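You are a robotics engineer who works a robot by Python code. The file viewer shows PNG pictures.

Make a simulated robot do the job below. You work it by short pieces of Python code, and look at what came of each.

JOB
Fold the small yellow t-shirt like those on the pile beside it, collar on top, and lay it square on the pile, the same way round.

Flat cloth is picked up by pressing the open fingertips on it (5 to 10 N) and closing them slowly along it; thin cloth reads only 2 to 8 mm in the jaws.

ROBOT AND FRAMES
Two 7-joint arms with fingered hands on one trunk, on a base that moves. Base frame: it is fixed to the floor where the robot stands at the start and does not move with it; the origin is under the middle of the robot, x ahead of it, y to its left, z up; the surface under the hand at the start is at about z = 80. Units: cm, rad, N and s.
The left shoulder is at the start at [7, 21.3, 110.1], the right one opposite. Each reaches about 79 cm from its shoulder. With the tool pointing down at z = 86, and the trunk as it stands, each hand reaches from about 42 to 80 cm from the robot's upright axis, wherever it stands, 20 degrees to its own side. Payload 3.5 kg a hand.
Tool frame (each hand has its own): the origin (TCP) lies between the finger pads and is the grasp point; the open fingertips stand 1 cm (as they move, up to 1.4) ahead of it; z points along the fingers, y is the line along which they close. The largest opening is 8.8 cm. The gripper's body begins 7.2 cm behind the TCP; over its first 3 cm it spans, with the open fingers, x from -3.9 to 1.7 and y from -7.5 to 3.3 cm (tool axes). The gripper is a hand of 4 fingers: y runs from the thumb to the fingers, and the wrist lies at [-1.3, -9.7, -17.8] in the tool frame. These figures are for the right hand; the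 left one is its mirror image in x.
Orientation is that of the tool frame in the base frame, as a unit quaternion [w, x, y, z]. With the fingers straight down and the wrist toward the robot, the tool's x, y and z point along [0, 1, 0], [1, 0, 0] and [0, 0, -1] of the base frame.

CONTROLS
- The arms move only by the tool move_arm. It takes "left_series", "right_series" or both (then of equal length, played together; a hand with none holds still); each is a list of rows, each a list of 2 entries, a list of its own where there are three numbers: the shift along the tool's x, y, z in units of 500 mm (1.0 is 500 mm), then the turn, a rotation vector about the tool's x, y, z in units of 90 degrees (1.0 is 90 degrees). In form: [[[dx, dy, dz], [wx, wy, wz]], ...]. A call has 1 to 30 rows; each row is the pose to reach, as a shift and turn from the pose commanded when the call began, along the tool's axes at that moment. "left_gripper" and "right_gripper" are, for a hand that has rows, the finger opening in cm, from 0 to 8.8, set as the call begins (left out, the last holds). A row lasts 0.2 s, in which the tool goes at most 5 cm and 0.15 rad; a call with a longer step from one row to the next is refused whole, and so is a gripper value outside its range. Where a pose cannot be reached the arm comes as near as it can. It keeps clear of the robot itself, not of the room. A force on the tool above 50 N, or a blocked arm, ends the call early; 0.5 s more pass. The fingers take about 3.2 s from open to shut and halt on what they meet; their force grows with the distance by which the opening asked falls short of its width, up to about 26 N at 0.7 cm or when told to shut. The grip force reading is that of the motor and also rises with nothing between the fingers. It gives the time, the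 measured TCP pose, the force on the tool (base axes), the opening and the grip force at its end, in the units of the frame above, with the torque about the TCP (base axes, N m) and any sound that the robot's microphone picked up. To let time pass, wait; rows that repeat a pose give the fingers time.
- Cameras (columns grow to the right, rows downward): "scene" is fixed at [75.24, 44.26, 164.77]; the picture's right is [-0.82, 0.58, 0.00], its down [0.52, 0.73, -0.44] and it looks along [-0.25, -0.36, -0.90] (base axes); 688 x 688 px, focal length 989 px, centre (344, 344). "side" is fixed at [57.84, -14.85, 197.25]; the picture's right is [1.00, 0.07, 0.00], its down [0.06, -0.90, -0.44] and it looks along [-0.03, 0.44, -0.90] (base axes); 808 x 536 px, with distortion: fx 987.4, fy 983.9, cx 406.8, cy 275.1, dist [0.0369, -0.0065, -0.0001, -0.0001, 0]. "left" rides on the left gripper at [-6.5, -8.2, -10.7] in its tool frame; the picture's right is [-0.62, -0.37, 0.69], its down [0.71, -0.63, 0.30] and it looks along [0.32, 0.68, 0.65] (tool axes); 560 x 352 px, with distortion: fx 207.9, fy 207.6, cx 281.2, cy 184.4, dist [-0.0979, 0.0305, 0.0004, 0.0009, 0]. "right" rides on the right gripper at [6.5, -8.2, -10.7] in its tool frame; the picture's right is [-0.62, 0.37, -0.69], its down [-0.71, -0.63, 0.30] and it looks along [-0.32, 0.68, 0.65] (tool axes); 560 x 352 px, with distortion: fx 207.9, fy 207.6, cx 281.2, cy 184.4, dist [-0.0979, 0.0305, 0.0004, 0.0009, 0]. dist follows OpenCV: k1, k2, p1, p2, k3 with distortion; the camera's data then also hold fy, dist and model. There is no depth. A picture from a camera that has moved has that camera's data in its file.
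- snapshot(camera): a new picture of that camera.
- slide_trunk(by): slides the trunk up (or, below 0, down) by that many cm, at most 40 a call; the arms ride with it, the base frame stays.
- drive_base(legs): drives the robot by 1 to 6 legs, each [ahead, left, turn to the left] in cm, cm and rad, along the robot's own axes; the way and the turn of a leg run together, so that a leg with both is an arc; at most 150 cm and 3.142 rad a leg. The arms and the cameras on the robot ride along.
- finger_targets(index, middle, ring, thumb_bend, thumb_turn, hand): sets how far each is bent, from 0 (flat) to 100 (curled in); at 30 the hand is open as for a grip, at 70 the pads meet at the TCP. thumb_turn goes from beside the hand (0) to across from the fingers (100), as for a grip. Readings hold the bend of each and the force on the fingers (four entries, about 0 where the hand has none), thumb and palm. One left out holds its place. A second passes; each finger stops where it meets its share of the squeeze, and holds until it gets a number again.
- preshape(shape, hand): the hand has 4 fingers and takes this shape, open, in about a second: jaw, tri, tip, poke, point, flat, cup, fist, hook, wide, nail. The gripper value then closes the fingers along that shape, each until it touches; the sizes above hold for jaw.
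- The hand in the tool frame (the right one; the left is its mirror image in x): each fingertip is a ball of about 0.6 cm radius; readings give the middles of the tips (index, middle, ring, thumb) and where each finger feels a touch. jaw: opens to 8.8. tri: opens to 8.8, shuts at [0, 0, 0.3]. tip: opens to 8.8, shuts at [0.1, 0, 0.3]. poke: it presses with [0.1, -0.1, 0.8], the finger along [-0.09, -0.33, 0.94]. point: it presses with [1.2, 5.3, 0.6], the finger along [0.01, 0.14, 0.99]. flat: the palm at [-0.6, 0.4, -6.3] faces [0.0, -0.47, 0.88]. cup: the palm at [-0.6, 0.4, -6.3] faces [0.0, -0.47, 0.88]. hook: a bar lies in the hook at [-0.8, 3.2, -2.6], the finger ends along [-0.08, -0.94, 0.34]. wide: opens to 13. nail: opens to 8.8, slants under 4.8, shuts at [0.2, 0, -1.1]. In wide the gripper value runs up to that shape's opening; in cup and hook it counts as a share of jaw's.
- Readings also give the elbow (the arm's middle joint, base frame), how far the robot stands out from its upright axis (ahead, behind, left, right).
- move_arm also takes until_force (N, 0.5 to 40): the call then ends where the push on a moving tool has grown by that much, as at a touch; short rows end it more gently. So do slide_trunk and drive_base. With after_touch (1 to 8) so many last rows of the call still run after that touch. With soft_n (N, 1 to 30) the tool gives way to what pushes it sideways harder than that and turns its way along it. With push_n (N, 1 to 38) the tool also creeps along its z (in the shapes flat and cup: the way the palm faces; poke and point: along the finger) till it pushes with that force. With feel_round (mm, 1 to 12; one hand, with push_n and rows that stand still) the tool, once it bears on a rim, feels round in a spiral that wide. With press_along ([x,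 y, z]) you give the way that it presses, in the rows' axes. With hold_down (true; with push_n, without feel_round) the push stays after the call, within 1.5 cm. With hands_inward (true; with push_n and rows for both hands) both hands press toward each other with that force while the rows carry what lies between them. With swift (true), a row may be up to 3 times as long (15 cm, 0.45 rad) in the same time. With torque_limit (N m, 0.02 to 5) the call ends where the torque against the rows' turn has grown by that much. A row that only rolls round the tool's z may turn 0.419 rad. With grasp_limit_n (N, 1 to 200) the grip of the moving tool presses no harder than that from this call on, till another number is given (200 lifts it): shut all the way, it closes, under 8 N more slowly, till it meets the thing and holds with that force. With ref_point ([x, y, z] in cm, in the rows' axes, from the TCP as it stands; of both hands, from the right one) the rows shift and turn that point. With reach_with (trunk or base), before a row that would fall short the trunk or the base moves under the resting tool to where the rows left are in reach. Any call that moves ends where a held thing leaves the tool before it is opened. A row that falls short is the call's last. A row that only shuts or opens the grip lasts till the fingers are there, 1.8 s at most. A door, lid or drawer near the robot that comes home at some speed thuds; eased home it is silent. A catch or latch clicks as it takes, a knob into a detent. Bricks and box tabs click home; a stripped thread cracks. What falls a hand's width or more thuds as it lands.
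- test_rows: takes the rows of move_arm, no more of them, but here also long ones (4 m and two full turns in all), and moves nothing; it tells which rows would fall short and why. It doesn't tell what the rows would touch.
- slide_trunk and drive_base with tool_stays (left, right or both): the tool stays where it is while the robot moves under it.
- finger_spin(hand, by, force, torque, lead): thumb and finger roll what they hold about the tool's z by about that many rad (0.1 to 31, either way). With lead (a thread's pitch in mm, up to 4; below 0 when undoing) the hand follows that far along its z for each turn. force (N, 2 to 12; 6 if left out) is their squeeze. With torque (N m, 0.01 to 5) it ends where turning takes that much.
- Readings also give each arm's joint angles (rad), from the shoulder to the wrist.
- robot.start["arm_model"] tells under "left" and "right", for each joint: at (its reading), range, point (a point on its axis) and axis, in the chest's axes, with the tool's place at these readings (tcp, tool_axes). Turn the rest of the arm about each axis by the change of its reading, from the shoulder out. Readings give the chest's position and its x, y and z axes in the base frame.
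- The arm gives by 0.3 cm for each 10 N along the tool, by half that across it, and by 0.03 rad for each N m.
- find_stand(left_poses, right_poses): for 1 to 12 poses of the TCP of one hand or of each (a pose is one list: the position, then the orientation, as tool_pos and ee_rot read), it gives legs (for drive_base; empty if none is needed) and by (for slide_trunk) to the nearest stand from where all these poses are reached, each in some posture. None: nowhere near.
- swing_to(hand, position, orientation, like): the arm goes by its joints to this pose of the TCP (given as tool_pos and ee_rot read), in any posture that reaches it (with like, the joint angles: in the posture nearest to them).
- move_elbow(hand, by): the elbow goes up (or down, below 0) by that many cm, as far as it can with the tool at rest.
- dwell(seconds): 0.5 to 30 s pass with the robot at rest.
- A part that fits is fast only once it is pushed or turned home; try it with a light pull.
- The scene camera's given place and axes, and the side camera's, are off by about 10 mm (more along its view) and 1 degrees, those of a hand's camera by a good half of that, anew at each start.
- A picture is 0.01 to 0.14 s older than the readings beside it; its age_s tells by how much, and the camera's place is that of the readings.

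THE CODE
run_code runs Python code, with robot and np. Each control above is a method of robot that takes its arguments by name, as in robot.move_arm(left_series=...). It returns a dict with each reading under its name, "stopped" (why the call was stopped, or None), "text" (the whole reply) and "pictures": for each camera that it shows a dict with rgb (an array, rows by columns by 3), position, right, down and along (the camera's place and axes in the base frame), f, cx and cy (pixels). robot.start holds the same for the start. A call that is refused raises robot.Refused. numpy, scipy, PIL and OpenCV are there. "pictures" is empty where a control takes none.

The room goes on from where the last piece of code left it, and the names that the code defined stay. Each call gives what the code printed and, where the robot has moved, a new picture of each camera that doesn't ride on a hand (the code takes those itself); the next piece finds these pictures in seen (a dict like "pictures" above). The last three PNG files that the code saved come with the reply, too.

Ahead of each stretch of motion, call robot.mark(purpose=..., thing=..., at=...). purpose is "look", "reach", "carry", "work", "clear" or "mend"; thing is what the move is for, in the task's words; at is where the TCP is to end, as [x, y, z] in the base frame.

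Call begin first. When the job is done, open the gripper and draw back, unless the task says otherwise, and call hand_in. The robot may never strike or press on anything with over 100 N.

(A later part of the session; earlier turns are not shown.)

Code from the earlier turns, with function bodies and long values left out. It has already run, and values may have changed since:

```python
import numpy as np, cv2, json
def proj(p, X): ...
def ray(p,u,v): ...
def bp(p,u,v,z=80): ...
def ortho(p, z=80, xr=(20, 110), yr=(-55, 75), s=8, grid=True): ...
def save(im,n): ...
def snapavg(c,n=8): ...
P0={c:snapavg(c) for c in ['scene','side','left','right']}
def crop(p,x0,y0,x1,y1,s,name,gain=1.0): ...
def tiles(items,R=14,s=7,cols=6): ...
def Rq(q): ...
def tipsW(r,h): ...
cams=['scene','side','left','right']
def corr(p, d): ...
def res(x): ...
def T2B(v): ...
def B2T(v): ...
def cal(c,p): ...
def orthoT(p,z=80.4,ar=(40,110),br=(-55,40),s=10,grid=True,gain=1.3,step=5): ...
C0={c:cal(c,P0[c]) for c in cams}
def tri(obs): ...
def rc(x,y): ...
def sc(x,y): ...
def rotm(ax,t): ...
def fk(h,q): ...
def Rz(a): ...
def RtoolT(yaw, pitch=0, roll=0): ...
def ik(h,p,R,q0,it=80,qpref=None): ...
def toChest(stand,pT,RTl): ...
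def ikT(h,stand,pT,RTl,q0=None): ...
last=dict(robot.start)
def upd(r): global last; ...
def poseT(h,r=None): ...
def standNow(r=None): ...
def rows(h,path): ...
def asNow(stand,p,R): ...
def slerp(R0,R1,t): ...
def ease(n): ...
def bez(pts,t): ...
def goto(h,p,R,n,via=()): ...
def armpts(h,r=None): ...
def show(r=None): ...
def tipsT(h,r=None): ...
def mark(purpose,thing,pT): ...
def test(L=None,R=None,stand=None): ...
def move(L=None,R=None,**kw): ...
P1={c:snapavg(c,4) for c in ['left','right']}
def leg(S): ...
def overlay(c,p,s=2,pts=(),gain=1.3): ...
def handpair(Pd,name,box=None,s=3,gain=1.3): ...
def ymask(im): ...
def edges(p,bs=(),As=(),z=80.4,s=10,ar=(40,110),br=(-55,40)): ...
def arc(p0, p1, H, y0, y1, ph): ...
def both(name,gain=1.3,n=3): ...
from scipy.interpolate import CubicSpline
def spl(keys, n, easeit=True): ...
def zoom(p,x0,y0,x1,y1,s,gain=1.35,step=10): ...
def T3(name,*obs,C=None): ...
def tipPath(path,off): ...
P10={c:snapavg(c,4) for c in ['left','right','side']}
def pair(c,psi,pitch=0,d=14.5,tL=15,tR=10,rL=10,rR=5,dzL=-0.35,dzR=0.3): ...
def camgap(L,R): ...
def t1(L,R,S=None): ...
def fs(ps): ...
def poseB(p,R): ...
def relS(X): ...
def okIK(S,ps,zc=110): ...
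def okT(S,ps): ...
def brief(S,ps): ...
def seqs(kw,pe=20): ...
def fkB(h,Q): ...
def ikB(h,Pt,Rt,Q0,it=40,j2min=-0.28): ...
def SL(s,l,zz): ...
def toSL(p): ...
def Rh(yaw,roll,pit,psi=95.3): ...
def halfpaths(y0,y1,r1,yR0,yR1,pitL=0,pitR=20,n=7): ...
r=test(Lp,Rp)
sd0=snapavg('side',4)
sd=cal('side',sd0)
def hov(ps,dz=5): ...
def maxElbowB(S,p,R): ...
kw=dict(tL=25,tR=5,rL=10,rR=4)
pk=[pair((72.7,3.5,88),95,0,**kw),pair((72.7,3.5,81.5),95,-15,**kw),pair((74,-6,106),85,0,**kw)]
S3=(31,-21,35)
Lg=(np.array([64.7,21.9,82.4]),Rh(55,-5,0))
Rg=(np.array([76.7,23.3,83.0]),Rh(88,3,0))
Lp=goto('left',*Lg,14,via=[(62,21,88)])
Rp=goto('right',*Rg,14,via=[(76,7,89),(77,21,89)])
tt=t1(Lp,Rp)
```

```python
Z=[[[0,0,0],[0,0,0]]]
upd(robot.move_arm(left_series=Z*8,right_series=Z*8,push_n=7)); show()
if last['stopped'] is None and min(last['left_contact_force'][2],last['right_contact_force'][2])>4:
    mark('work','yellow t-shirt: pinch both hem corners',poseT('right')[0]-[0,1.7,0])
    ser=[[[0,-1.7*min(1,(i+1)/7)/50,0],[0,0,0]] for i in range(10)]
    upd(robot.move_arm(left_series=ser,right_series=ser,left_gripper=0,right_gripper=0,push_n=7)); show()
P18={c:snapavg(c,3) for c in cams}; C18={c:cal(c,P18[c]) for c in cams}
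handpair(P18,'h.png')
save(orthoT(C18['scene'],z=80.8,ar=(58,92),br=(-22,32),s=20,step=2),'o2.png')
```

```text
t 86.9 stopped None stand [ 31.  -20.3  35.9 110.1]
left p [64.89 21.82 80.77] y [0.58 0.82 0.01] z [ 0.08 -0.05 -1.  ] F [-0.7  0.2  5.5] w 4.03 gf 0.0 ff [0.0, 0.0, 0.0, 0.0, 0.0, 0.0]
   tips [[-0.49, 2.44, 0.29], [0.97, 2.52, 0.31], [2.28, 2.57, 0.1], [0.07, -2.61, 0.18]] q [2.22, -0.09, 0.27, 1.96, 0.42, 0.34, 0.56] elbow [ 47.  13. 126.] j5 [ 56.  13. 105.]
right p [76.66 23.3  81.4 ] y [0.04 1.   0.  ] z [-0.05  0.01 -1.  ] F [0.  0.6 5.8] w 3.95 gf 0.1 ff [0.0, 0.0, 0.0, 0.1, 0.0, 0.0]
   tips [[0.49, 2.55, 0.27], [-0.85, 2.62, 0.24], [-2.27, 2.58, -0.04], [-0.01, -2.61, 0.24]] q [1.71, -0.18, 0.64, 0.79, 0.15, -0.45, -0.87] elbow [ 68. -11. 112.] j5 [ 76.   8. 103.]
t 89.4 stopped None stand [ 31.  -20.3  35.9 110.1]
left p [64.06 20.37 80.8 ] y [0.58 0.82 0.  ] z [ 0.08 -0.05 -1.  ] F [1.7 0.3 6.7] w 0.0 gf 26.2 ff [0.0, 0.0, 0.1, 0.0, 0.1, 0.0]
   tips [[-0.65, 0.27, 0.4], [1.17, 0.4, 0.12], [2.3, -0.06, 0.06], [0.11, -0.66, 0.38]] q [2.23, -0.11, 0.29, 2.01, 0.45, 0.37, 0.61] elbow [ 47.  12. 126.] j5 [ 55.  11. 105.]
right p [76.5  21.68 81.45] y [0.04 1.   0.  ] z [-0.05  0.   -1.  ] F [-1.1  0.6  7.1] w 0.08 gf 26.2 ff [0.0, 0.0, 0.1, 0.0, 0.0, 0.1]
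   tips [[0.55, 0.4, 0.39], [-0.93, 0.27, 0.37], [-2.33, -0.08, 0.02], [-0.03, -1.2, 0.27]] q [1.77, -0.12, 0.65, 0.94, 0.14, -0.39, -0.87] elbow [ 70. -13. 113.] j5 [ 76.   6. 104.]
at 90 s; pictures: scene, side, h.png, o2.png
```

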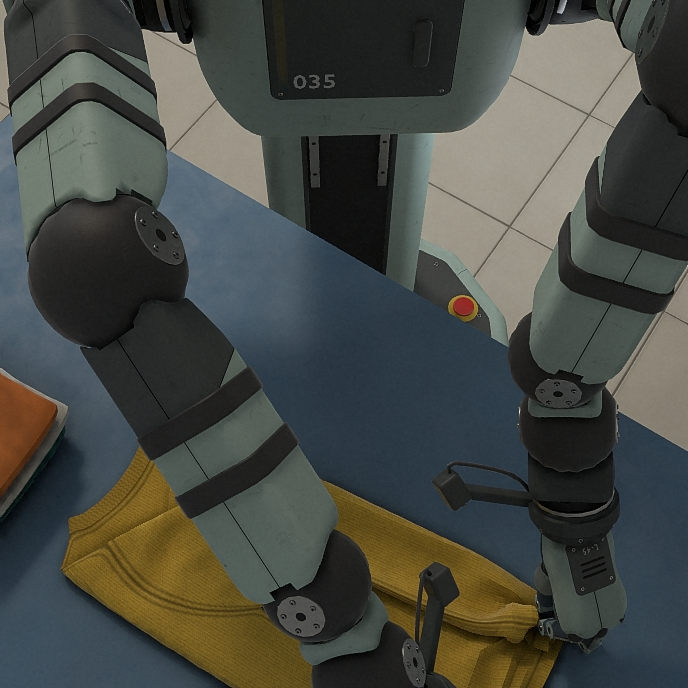

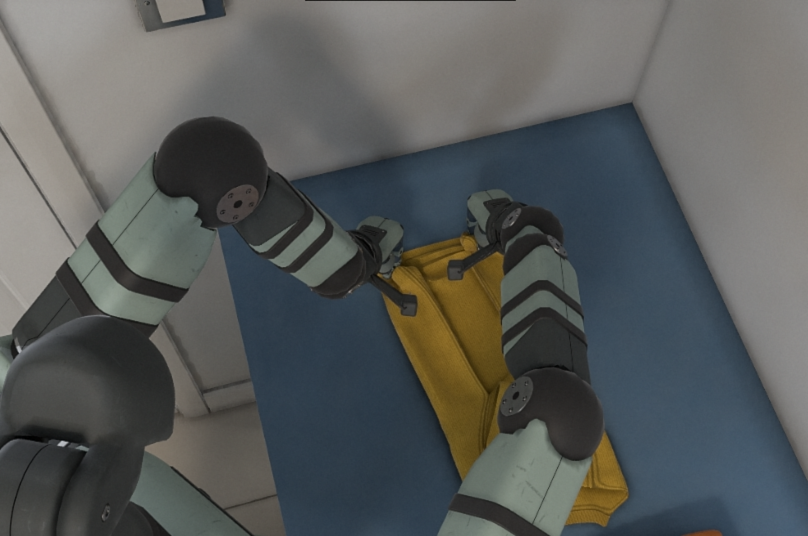

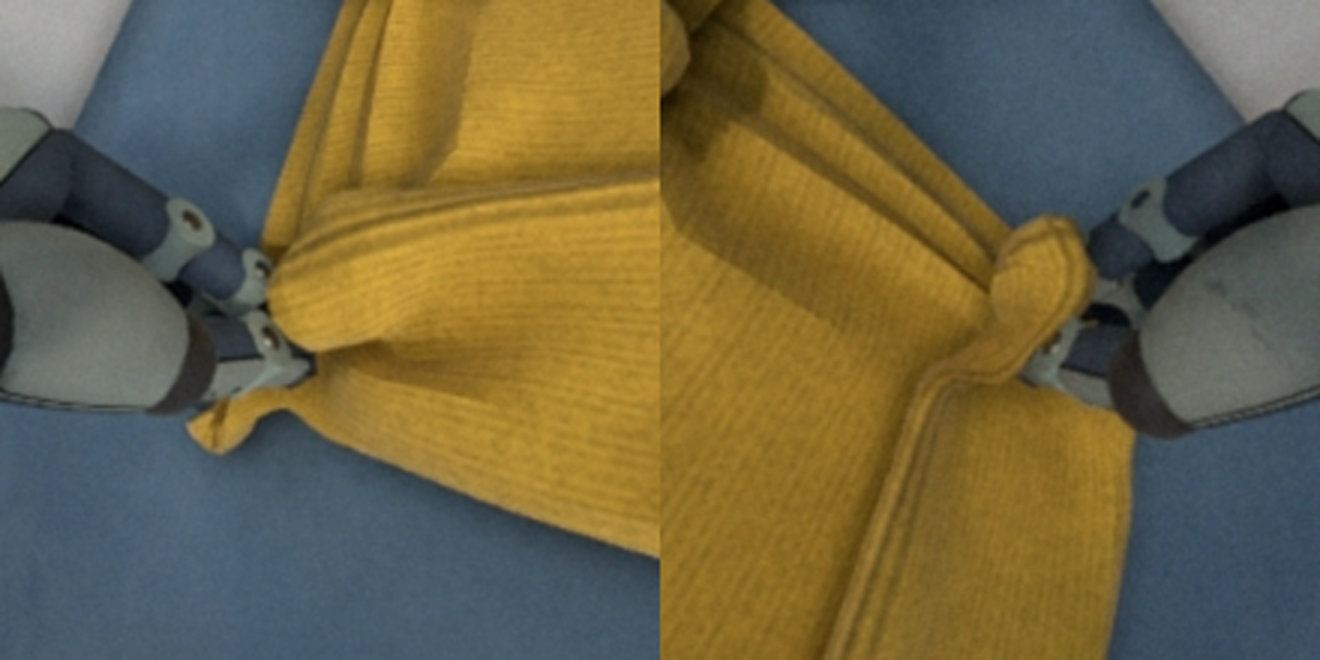

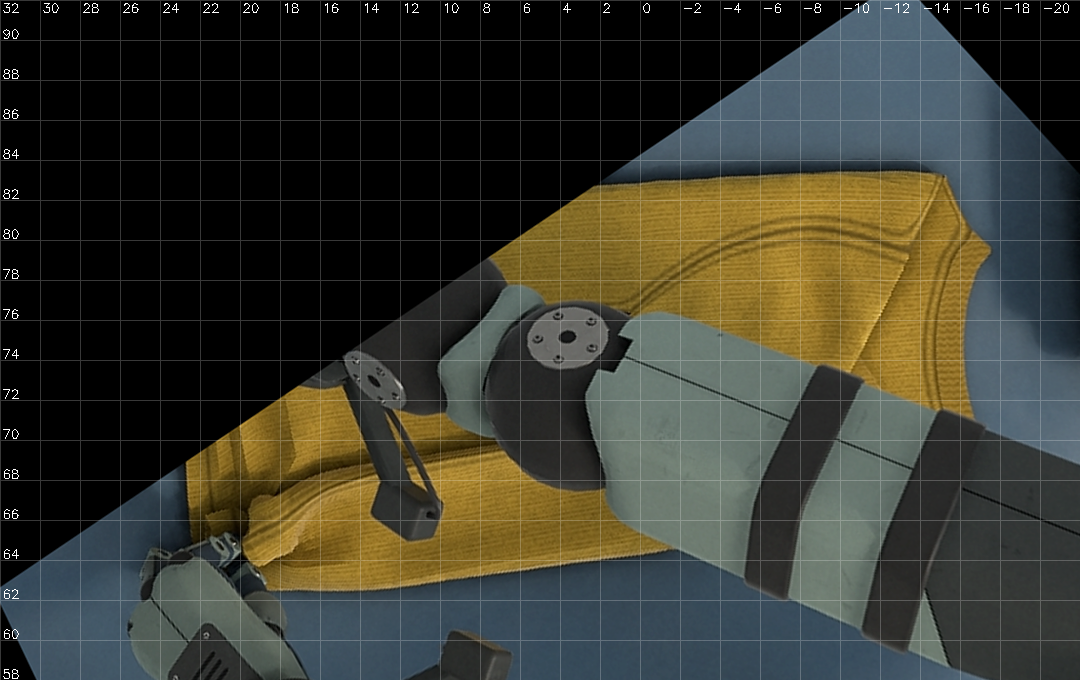

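```python
sL,lL=toSL(poseT('left')[0]); sR,lR=toSL(poseT('right')[0]); print(sL,lL,sR,lR)
def halfarc(fs_,se=5.6,H=14.8):
    L=[];R=[]
    for f in fs_:
        t=f/np.pi; u=0.5-0.5*np.cos(f); t2=min(1,t*1.3)
        L.append((SL(sL+(se-sL)*u,lL+0.3*t,81.0+2.8*t+H*np.sin(f)),Rh(55-30*t2,-5-20*t2,0)))
        R.append((SL(sR+(se-sR)*u,lR+0.3*t,81.65+2.8*t+H*np.sin(f)),Rh(88+7*t,3,15*t)))
    return L,R
f1=np.pi/2*(0.4*np.arange(1,14)/13+0.6*ease(13))
Lp,Rp=halfarc(f1); tt=t1(Lp,Rp); print(tt)
mark('work','yellow t-shirt: fold the hem up to the collar',SL(5.6,5.7,84.4))
if tt.startswith('every'):
    move(Lp,Rp); show(); P19=both('h.png')
```

```text
36.58005289515269 -7.100636101089046 36.73586373427099 5.40749712401091
every row is in reach
t 93.2 stopped None stand [ 31.  -20.3  35.9 110.2]
left p [65.71  4.93 96.87] y [ 0.81  0.58 -0.01] z [ 0.17 -0.25 -0.95] F [-0.3  0.  -0.2] w 0.0 gf 26.1 ff [0.0, 0.1, 0.0, 0.1, 0.1, 0.0]
   tips [[-0.65, 0.27, 0.4], [1.17, 0.4, 0.12], [2.3, -0.06, 0.06], [0.17, -0.52, 0.37]] q [2.77, -0.02, 0.61, 2.27, 0.28, 0.16, 0.56] elbow [ 36.   6. 137.] j5 [ 50.   4. 120.]
right p [78.15  6.07 97.51] y [-0.02  0.99  0.13] z [-0.07  0.12 -0.99] F [-0.2  0.4 -0.1] w 0.0 gf 26.1 ff [0.0, 0.1, 0.0, 0.0, 0.0, 0.0]
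   tips [[0.44, 0.3, 0.41], [-0.81, 0.3, 0.48], [-2.33, -0.08, 0.02], [-0.02, -1.01, 0.32]] q [2.35, 0.45, 0.62, 1.74, 0.09, -0.34, -0.99] elbow [ 73. -31. 128.] j5 [ 79. -12. 118.]
at 93 s; pictures: scene, side, h.png
```

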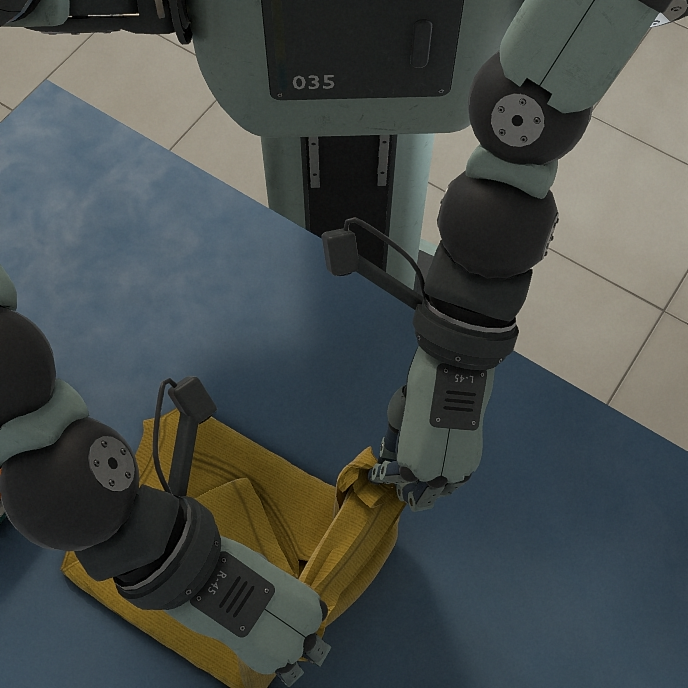

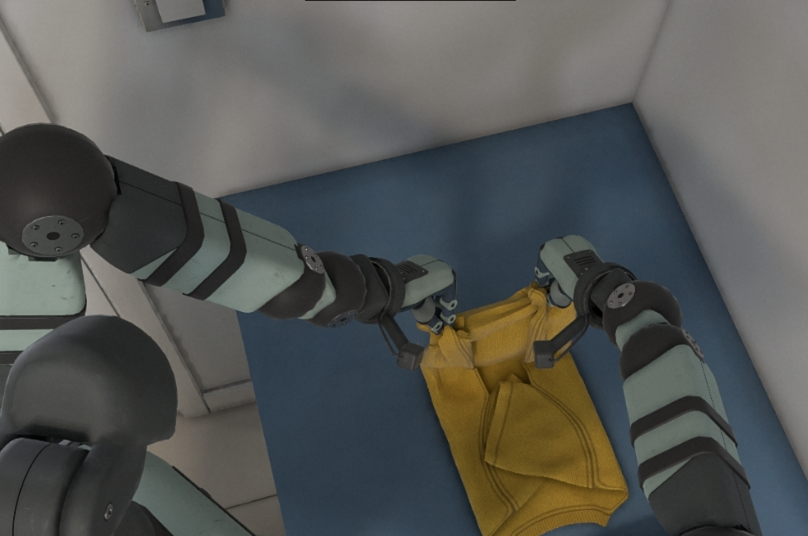

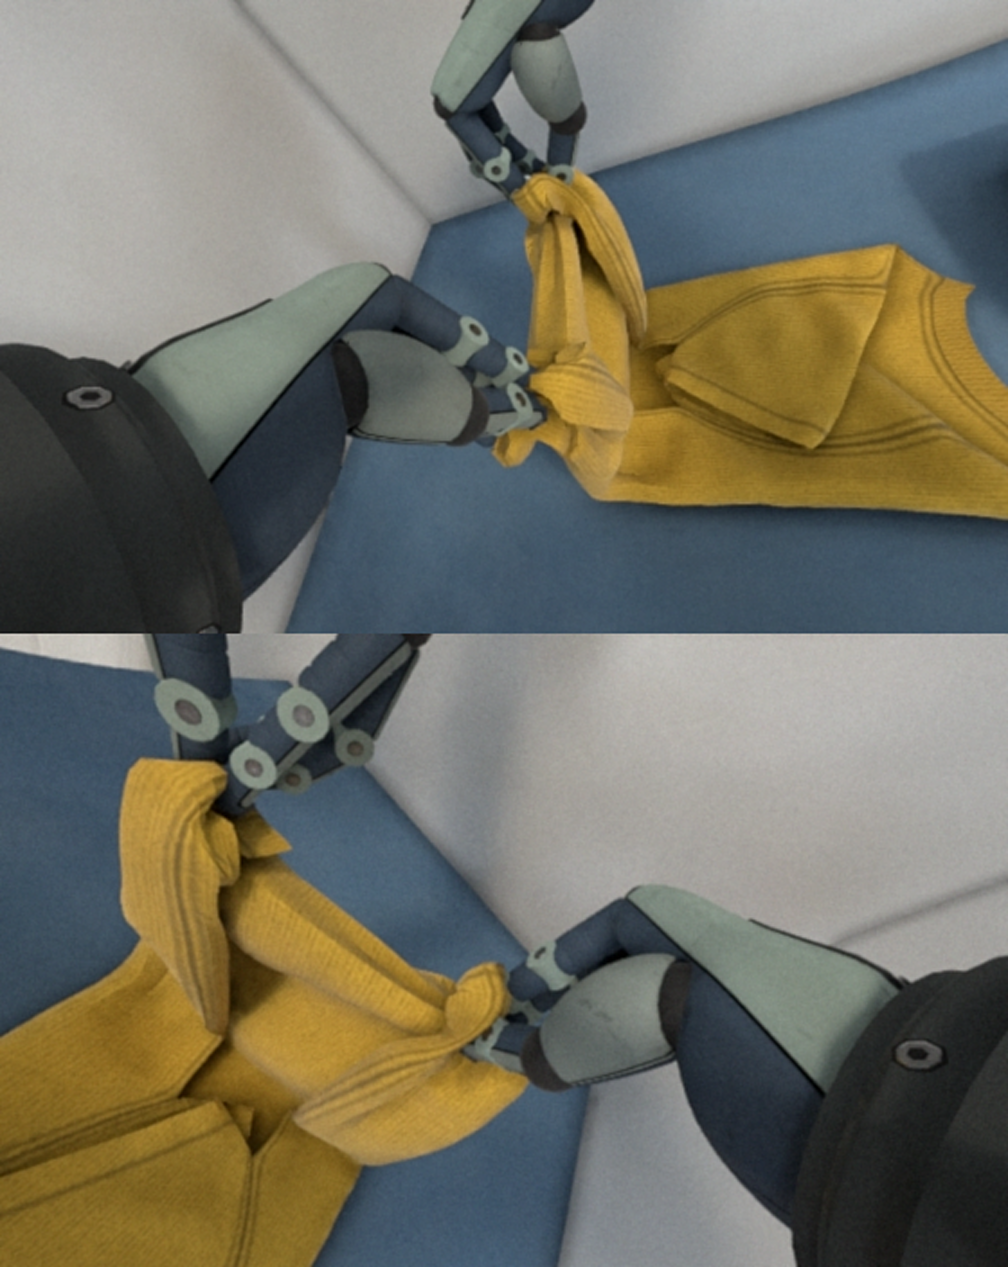

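```python
f2=np.pi/2+np.pi/2*(0.4*np.arange(1,15)/14+0.6*ease(14))
Lp,Rp=halfarc(f2); tt=t1(Lp,Rp); print(tt)
if tt.startswith('every'):
    move(Lp,Rp); show(); P20=both('h.png')
    sd=cal('side',snapavg('side',3)); sn=cal('scene',snapavg('scene',3))
    save(np.hstack([orthoT(sd,z=81.2,ar=(58,90),br=(-22,10),s=20,step=2),orthoT(sn,z=81.2,ar=(58,90),br=(-22,10),s=20,step=2)]),'o1.png')
```

```text
every row is in reach
t 97.2 stopped None stand [ 31.  -20.3  35.9 110. ]
left p [ 67.31 -10.3   83.8 ] y [0.9  0.43 0.  ] z [ 0.18 -0.38 -0.91] F [-0.5 -0.9  0.4] w 0.0 gf 26.1 ff [0.0, 0.1, 0.0, 0.0, 0.0, 0.0]
   tips [[-0.65, 0.27, 0.4], [1.17, 0.4, 0.12], [2.3, -0.06, 0.06], [0.17, -0.52, 0.37]] q [2.12, -0.24, 0.96, 2.14, 0.68, 0.66, 0.65] elbow [ 50.   8. 123.] j5 [ 54.  -7. 107.]
right p [79.7  -9.15 84.35] y [-0.08  0.96  0.26] z [-0.07  0.25 -0.97] F [-0.2  0.2  0.4] w 0.0 gf 26.1 ff [0.1, 0.0, 0.1, 0.0, 0.0, 0.0]
   tips [[0.44, 0.3, 0.41], [-0.82, 0.48, 0.38], [-2.33, -0.08, 0.02], [-0.02, -1.01, 0.32]] q [2.24, 0.93, 0.28, 1.98, -0.14, -0.25, -1.59] elbow [ 76. -44. 119.] j5 [ 82. -29. 103.]
at 98 s; pictures: scene, side, h.png, o1.png
```

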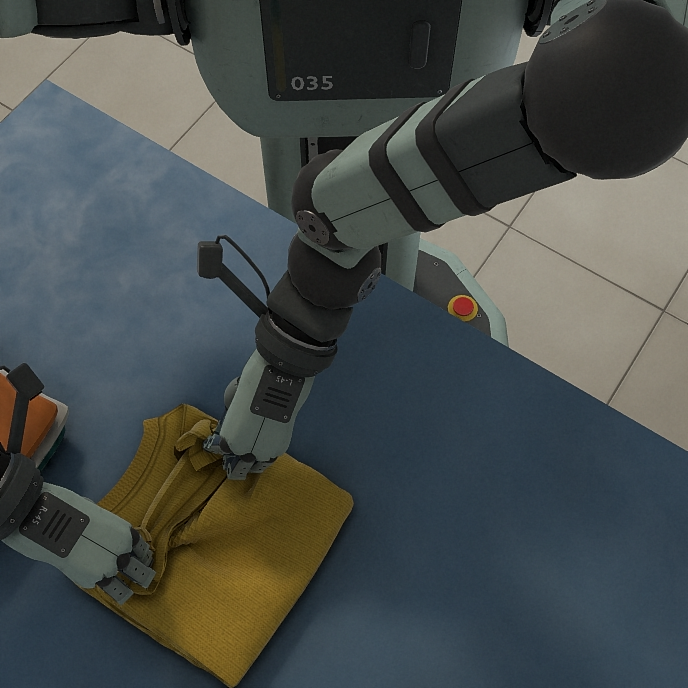

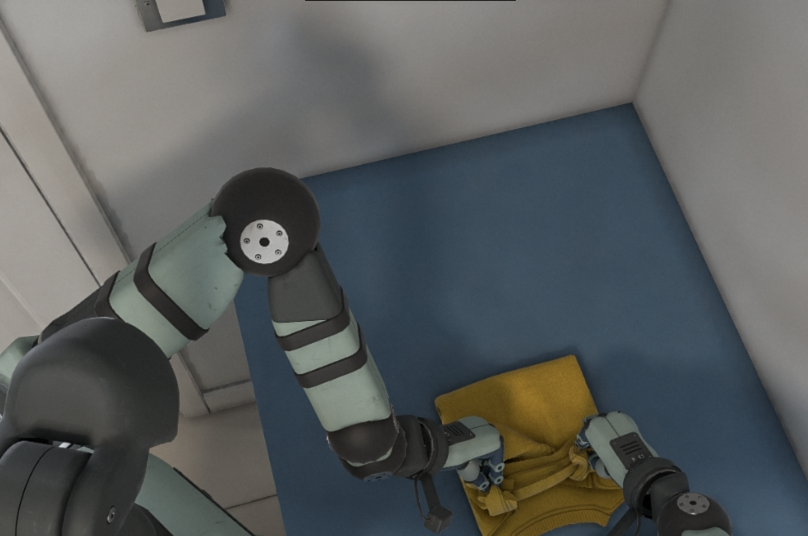

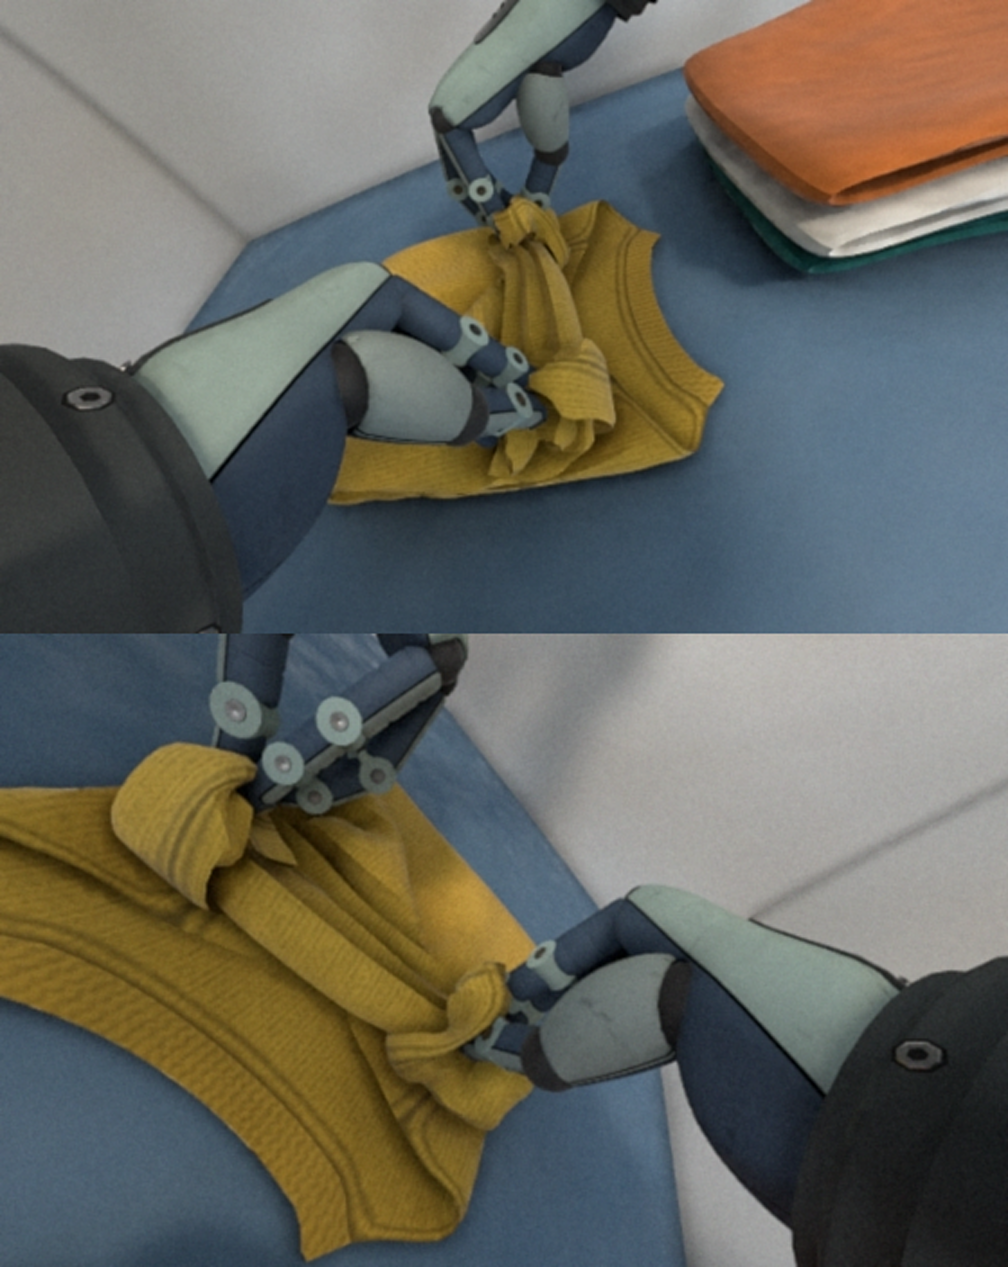

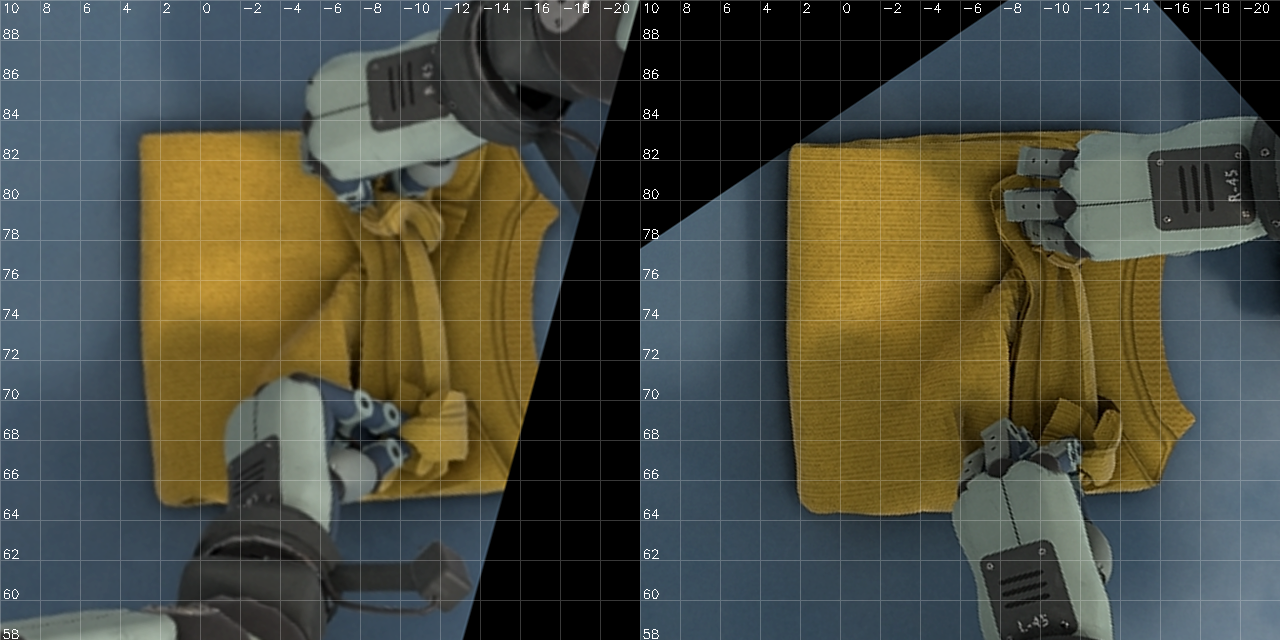

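```python
def hp(keys,n):
    K=np.array(keys,float); d=np.r_[0,np.cumsum(np.linalg.norm(np.diff(K[:,:2],axis=0),axis=1))]
    cs=CubicSpline(d/d[-1],K,bc_type='natural'); t=0.4*np.arange(1,n+1)/n+0.6*ease(n); L=[];R=[]
    for s_,z_,yl,pr_ in cs(t):
        L.append((SL(s_,lL+0.2,z_),Rh(yl,-25,0))); R.append((SL(s_,lR+0.45,z_+0.6),Rh(95,3,pr_)))
    return L,R
La,Ra=hp([(5.7,83.8,25,15),(7.3,89.5,28,14),(11.5,94.3,32,13),(17,96.6,36,12)],9)
Lb,Rb=hp([(17,96.6,36,12),(12.6,93.4,35,16),(9.4,88.8,33,21),(8.2,83.9,32,25)],10)
tt=t1(La+Lb,Ra+Rb); print(tt)
mark('mend','yellow t-shirt: lay the hem even with the collar',Rb[-1][0])
if tt.startswith('every'):
    move(La+Lb,Ra+Rb); show(); P20=both('h.png')
    sd=cal('side',snapavg('side',3)); sn=cal('scene',snapavg('scene',3))
    save(np.hstack([orthoT(sd,z=81.2,ar=(58,90),br=(-22,10),s=20,step=2),orthoT(sn,z=81.2,ar=(58,90),br=(-22,10),s=20,step=2)]),'o1.png')
```

```text
every row is in reach
t 101.8 stopped None stand [ 31.  -20.3  35.9 110.1]
left p [66.81 -7.98 83.94] y [ 0.84  0.54 -0.01] z [ 0.22 -0.36 -0.9 ] F [-0.6 -0.3  0.3] w 0.0 gf 25.9 ff [0.0, 0.0, 0.0, 0.0, 0.1, 0.1]
   tips [[-0.65, 0.27, 0.4], [1.17, 0.4, 0.12], [2.3, -0.06, 0.06], [0.17, -0.52, 0.37]] q [2.15, -0.25, 0.95, 2.17, 0.77, 0.66, 0.84] elbow [ 50.   7. 124.] j5 [ 53.  -7. 107.]
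right p [79.58 -6.78 84.48] y [-0.08  0.9   0.43] z [-0.1   0.42 -0.9 ] F [-0.   0.2  0.4] w 0.0 gf 25.8 ff [0.0, 0.0, 0.0, 0.0, 0.0, 0.0]
   tips [[0.55, 0.48, 0.36], [-0.82, 0.48, 0.38], [-2.33, -0.08, 0.02], [-0.02, -1.01, 0.32]] q [2.08, 0.96, 0.34, 1.93, -0.34, -0.27, -1.63] elbow [ 77. -44. 116.] j5 [ 82. -29. 100.]
at 102 s; pictures: scene, side, h.png, o1.png
```

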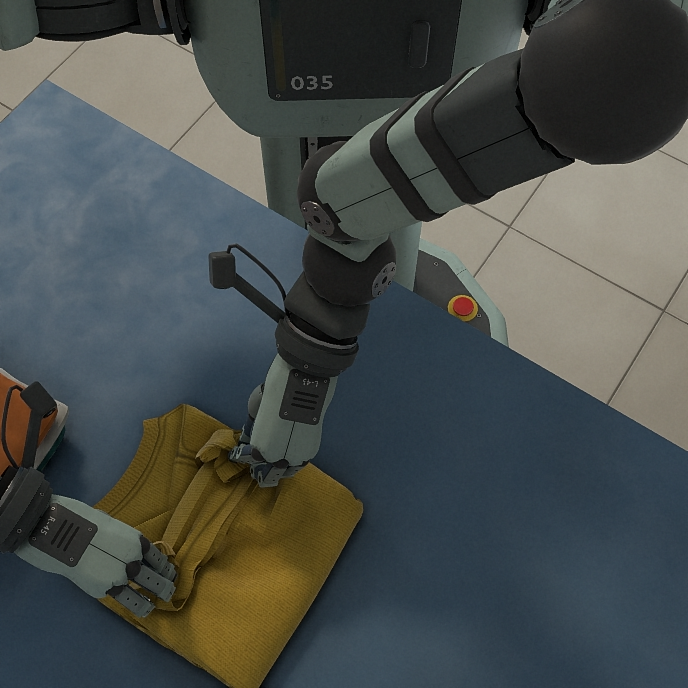

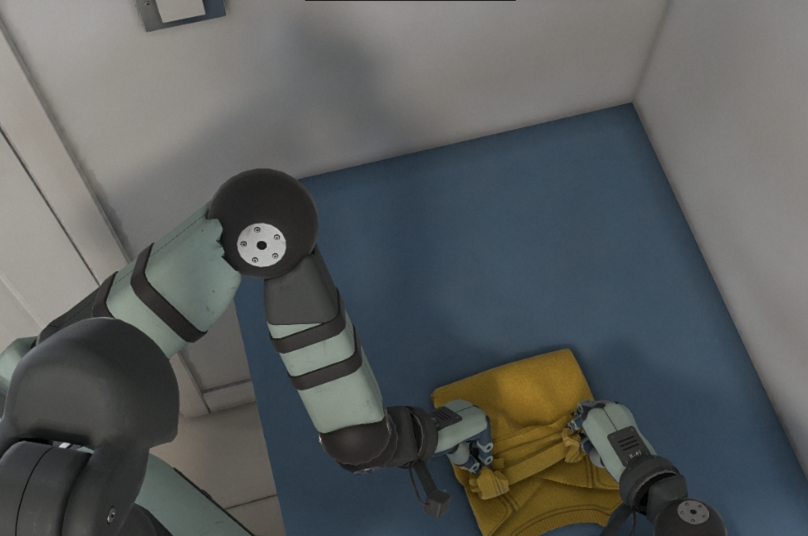

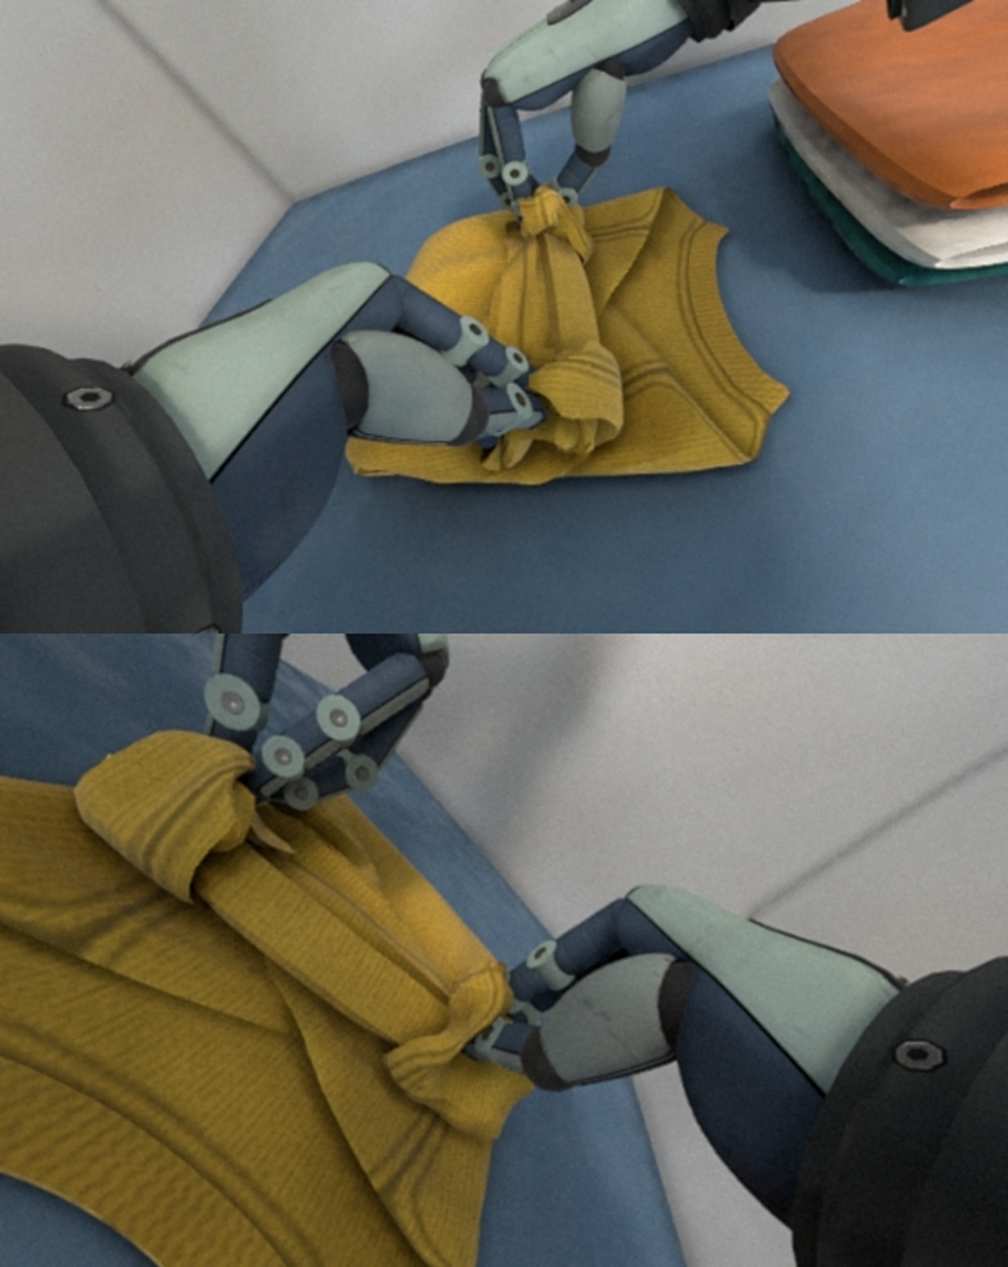

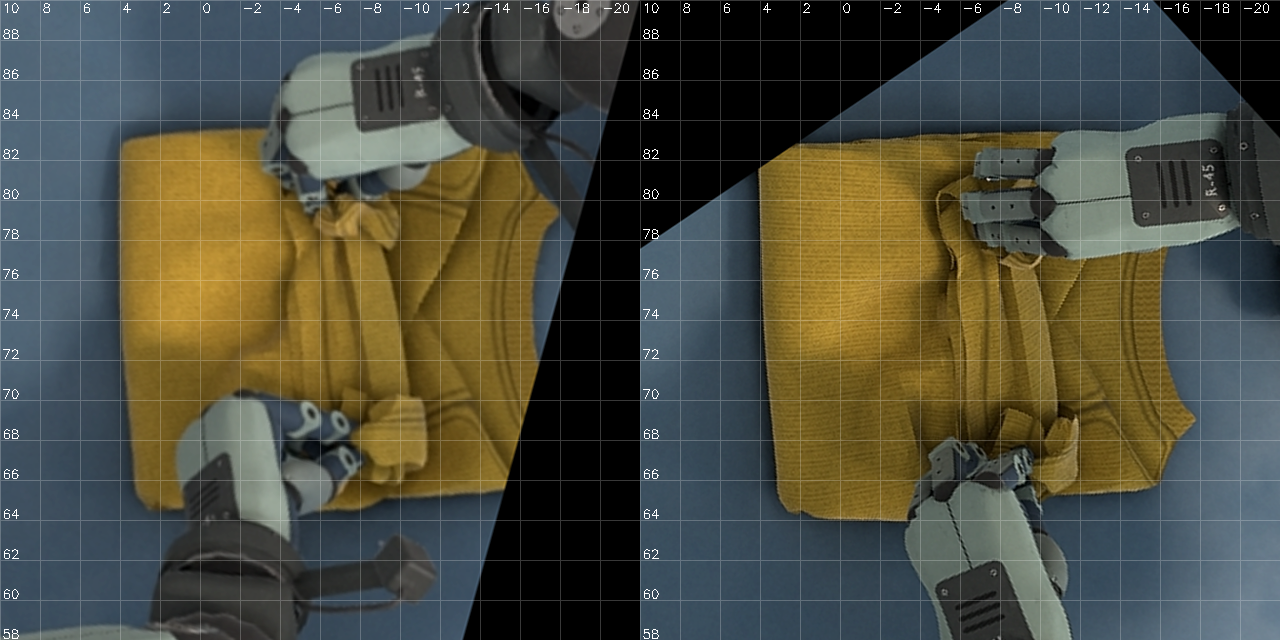

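```python
mark('clear','yellow t-shirt: let go of the hem',poseT('right')[0]+[0,-1,1.5])
pl,Rl=poseT('left'); pr,Rr=poseT('right')
Lp=goto('left',pl-0.8*Rl[:,1]+[0,0,1.2],Rl,7); Rp=goto('right',pr-0.6*Rr[:,1]+[0,0,1.8],Rh(95,3,15),7)
move(Lp,Rp,left_gripper=4.6,right_gripper=4.6); show(); P21=both('h.png')
sd=cal('side',snapavg('side',3)); sn=cal('scene',snapavg('scene',3))
save(np.hstack([orthoT(sd,z=82,ar=(58,90),br=(-22,10),s=20,step=2),orthoT(sn,z=82,ar=(58,90),br=(-22,10),s=20,step=2)]),'o1.png')
```

```text
t 103.5 stopped None stand [ 31.  -20.3  35.9 110. ]
left p [66.19 -8.32 85.08] y [ 0.84  0.54 -0.01] z [ 0.22 -0.36 -0.9 ] F [-0.3 -0.4 -0.2] w 4.6 gf 0.1 ff [0.0, 0.0, 0.1, 0.0, 0.0, 0.1]
   tips [[-0.45, 2.9, 0.35], [0.87, 2.93, 0.28], [2.28, 2.99, -0.01], [-0.01, -2.96, 0.35]] q [2.19, -0.24, 0.99, 2.21, 0.81, 0.63, 0.89] elbow [ 49.   7. 125.] j5 [ 52.  -7. 108.]
right p [79.61 -7.25 85.98] y [-0.09  0.96  0.26] z [-0.07  0.25 -0.97] F [-0.1  0.3  0.1] w 4.6 gf 0.1 ff [0.1, 0.0, 0.1, 0.0, 0.0, 0.0]
   tips [[0.47, 2.9, 0.24], [-0.82, 2.95, 0.3], [-2.28, 2.89, 0.2], [-0.02, -3.01, 0.27]] q [2.25, 0.88, 0.32, 1.98, -0.12, -0.25, -1.53] elbow [ 76. -42. 120.] j5 [ 82. -27. 105.]
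at 103 s; pictures: scene, side, h.png, o1.png
```

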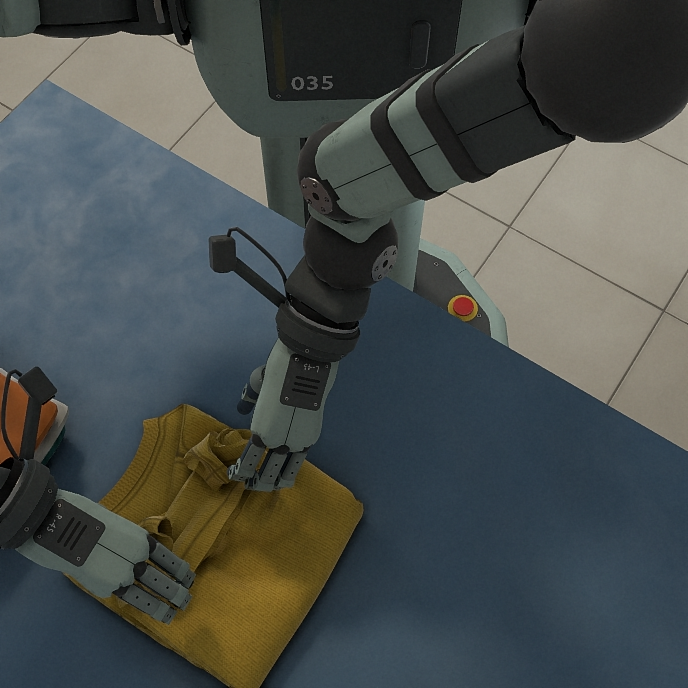

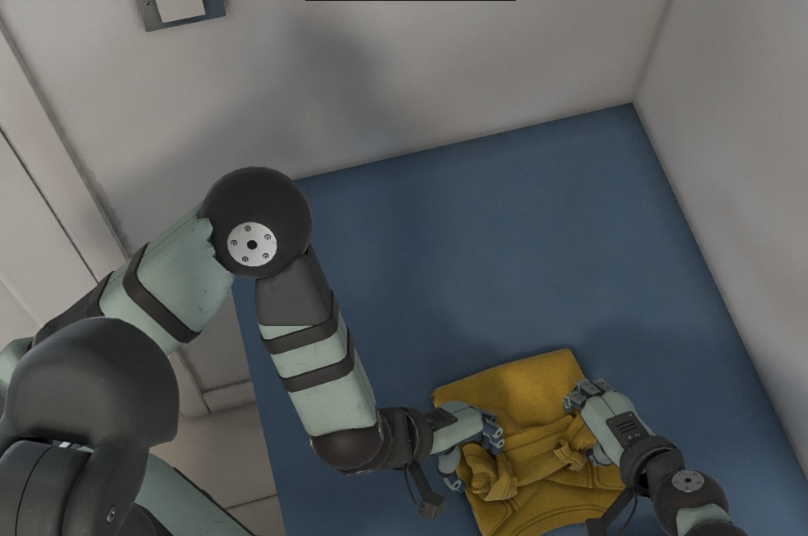

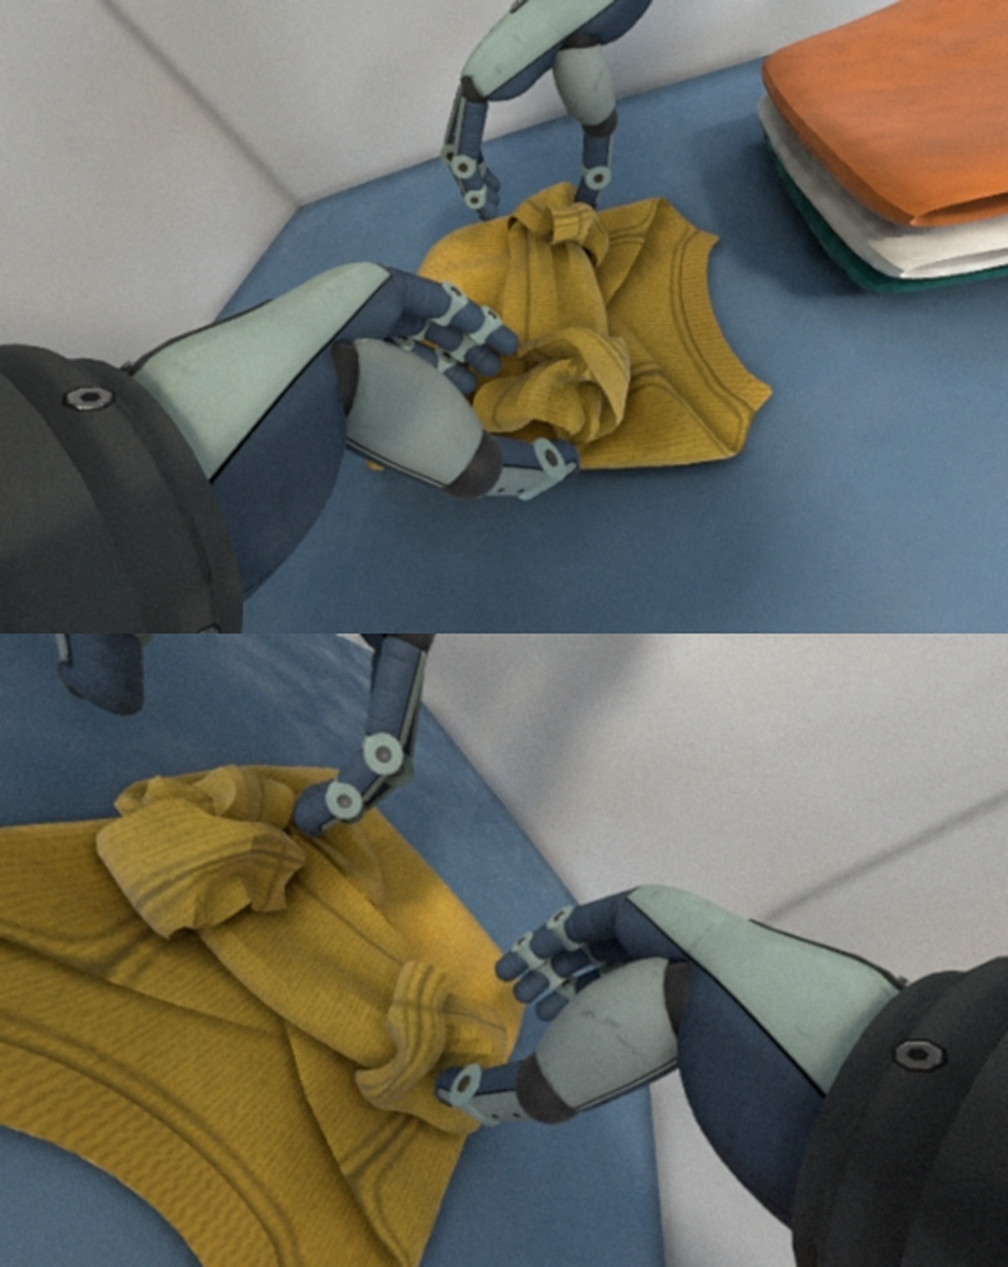

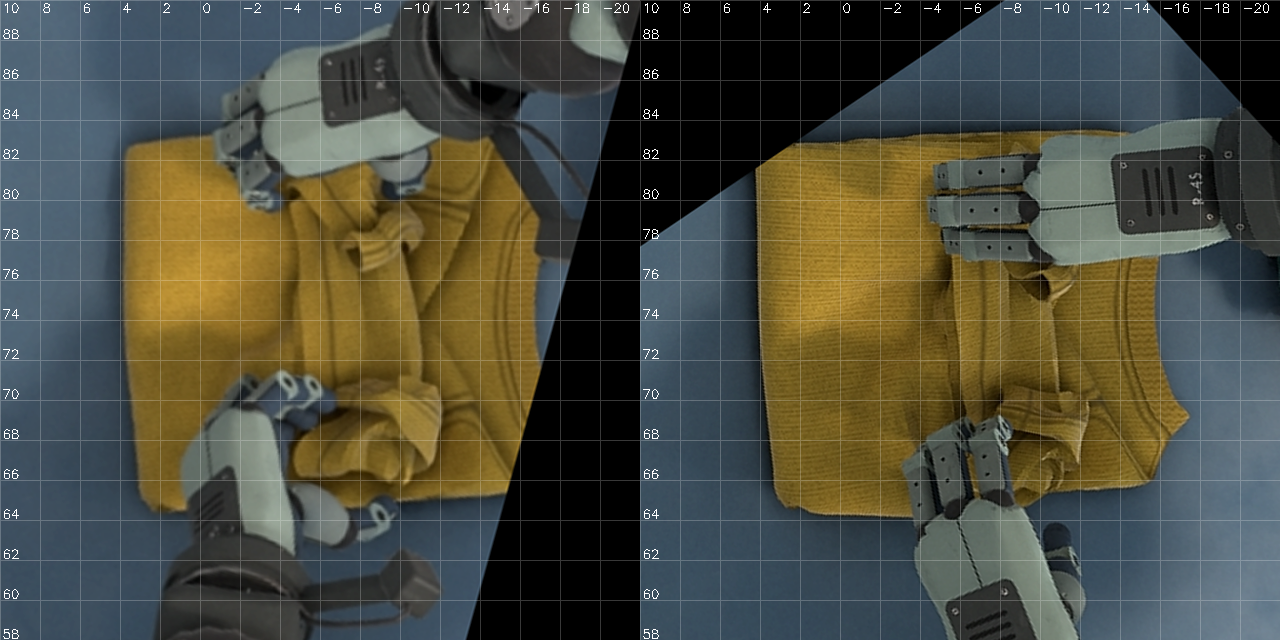

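```python
C1r=cal('right',P1['right']); C20l=cal('left',P20['left']); C21l=cal('left',P21['left'])
kwv=dict(ar=(66,98),br=(-48,-16),s=18,step=2)
save(np.vstack([np.hstack([orthoT(C0['right'],z=85.8,**kwv),orthoT(C1r,z=85.8,**kwv)]),np.hstack([orthoT(C21l,z=85.8,**kwv),orthoT(C0['scene'],z=85.8,**kwv)])]),'o1.png')
save(zoom(P1['right'],250,0,370,100,9),'z1.png')
save(zoom(P0['right'],200,95,310,210,9),'z2.png')
```

```text
at 103 s; pictures: o1.png, z1.png, z2.png
```

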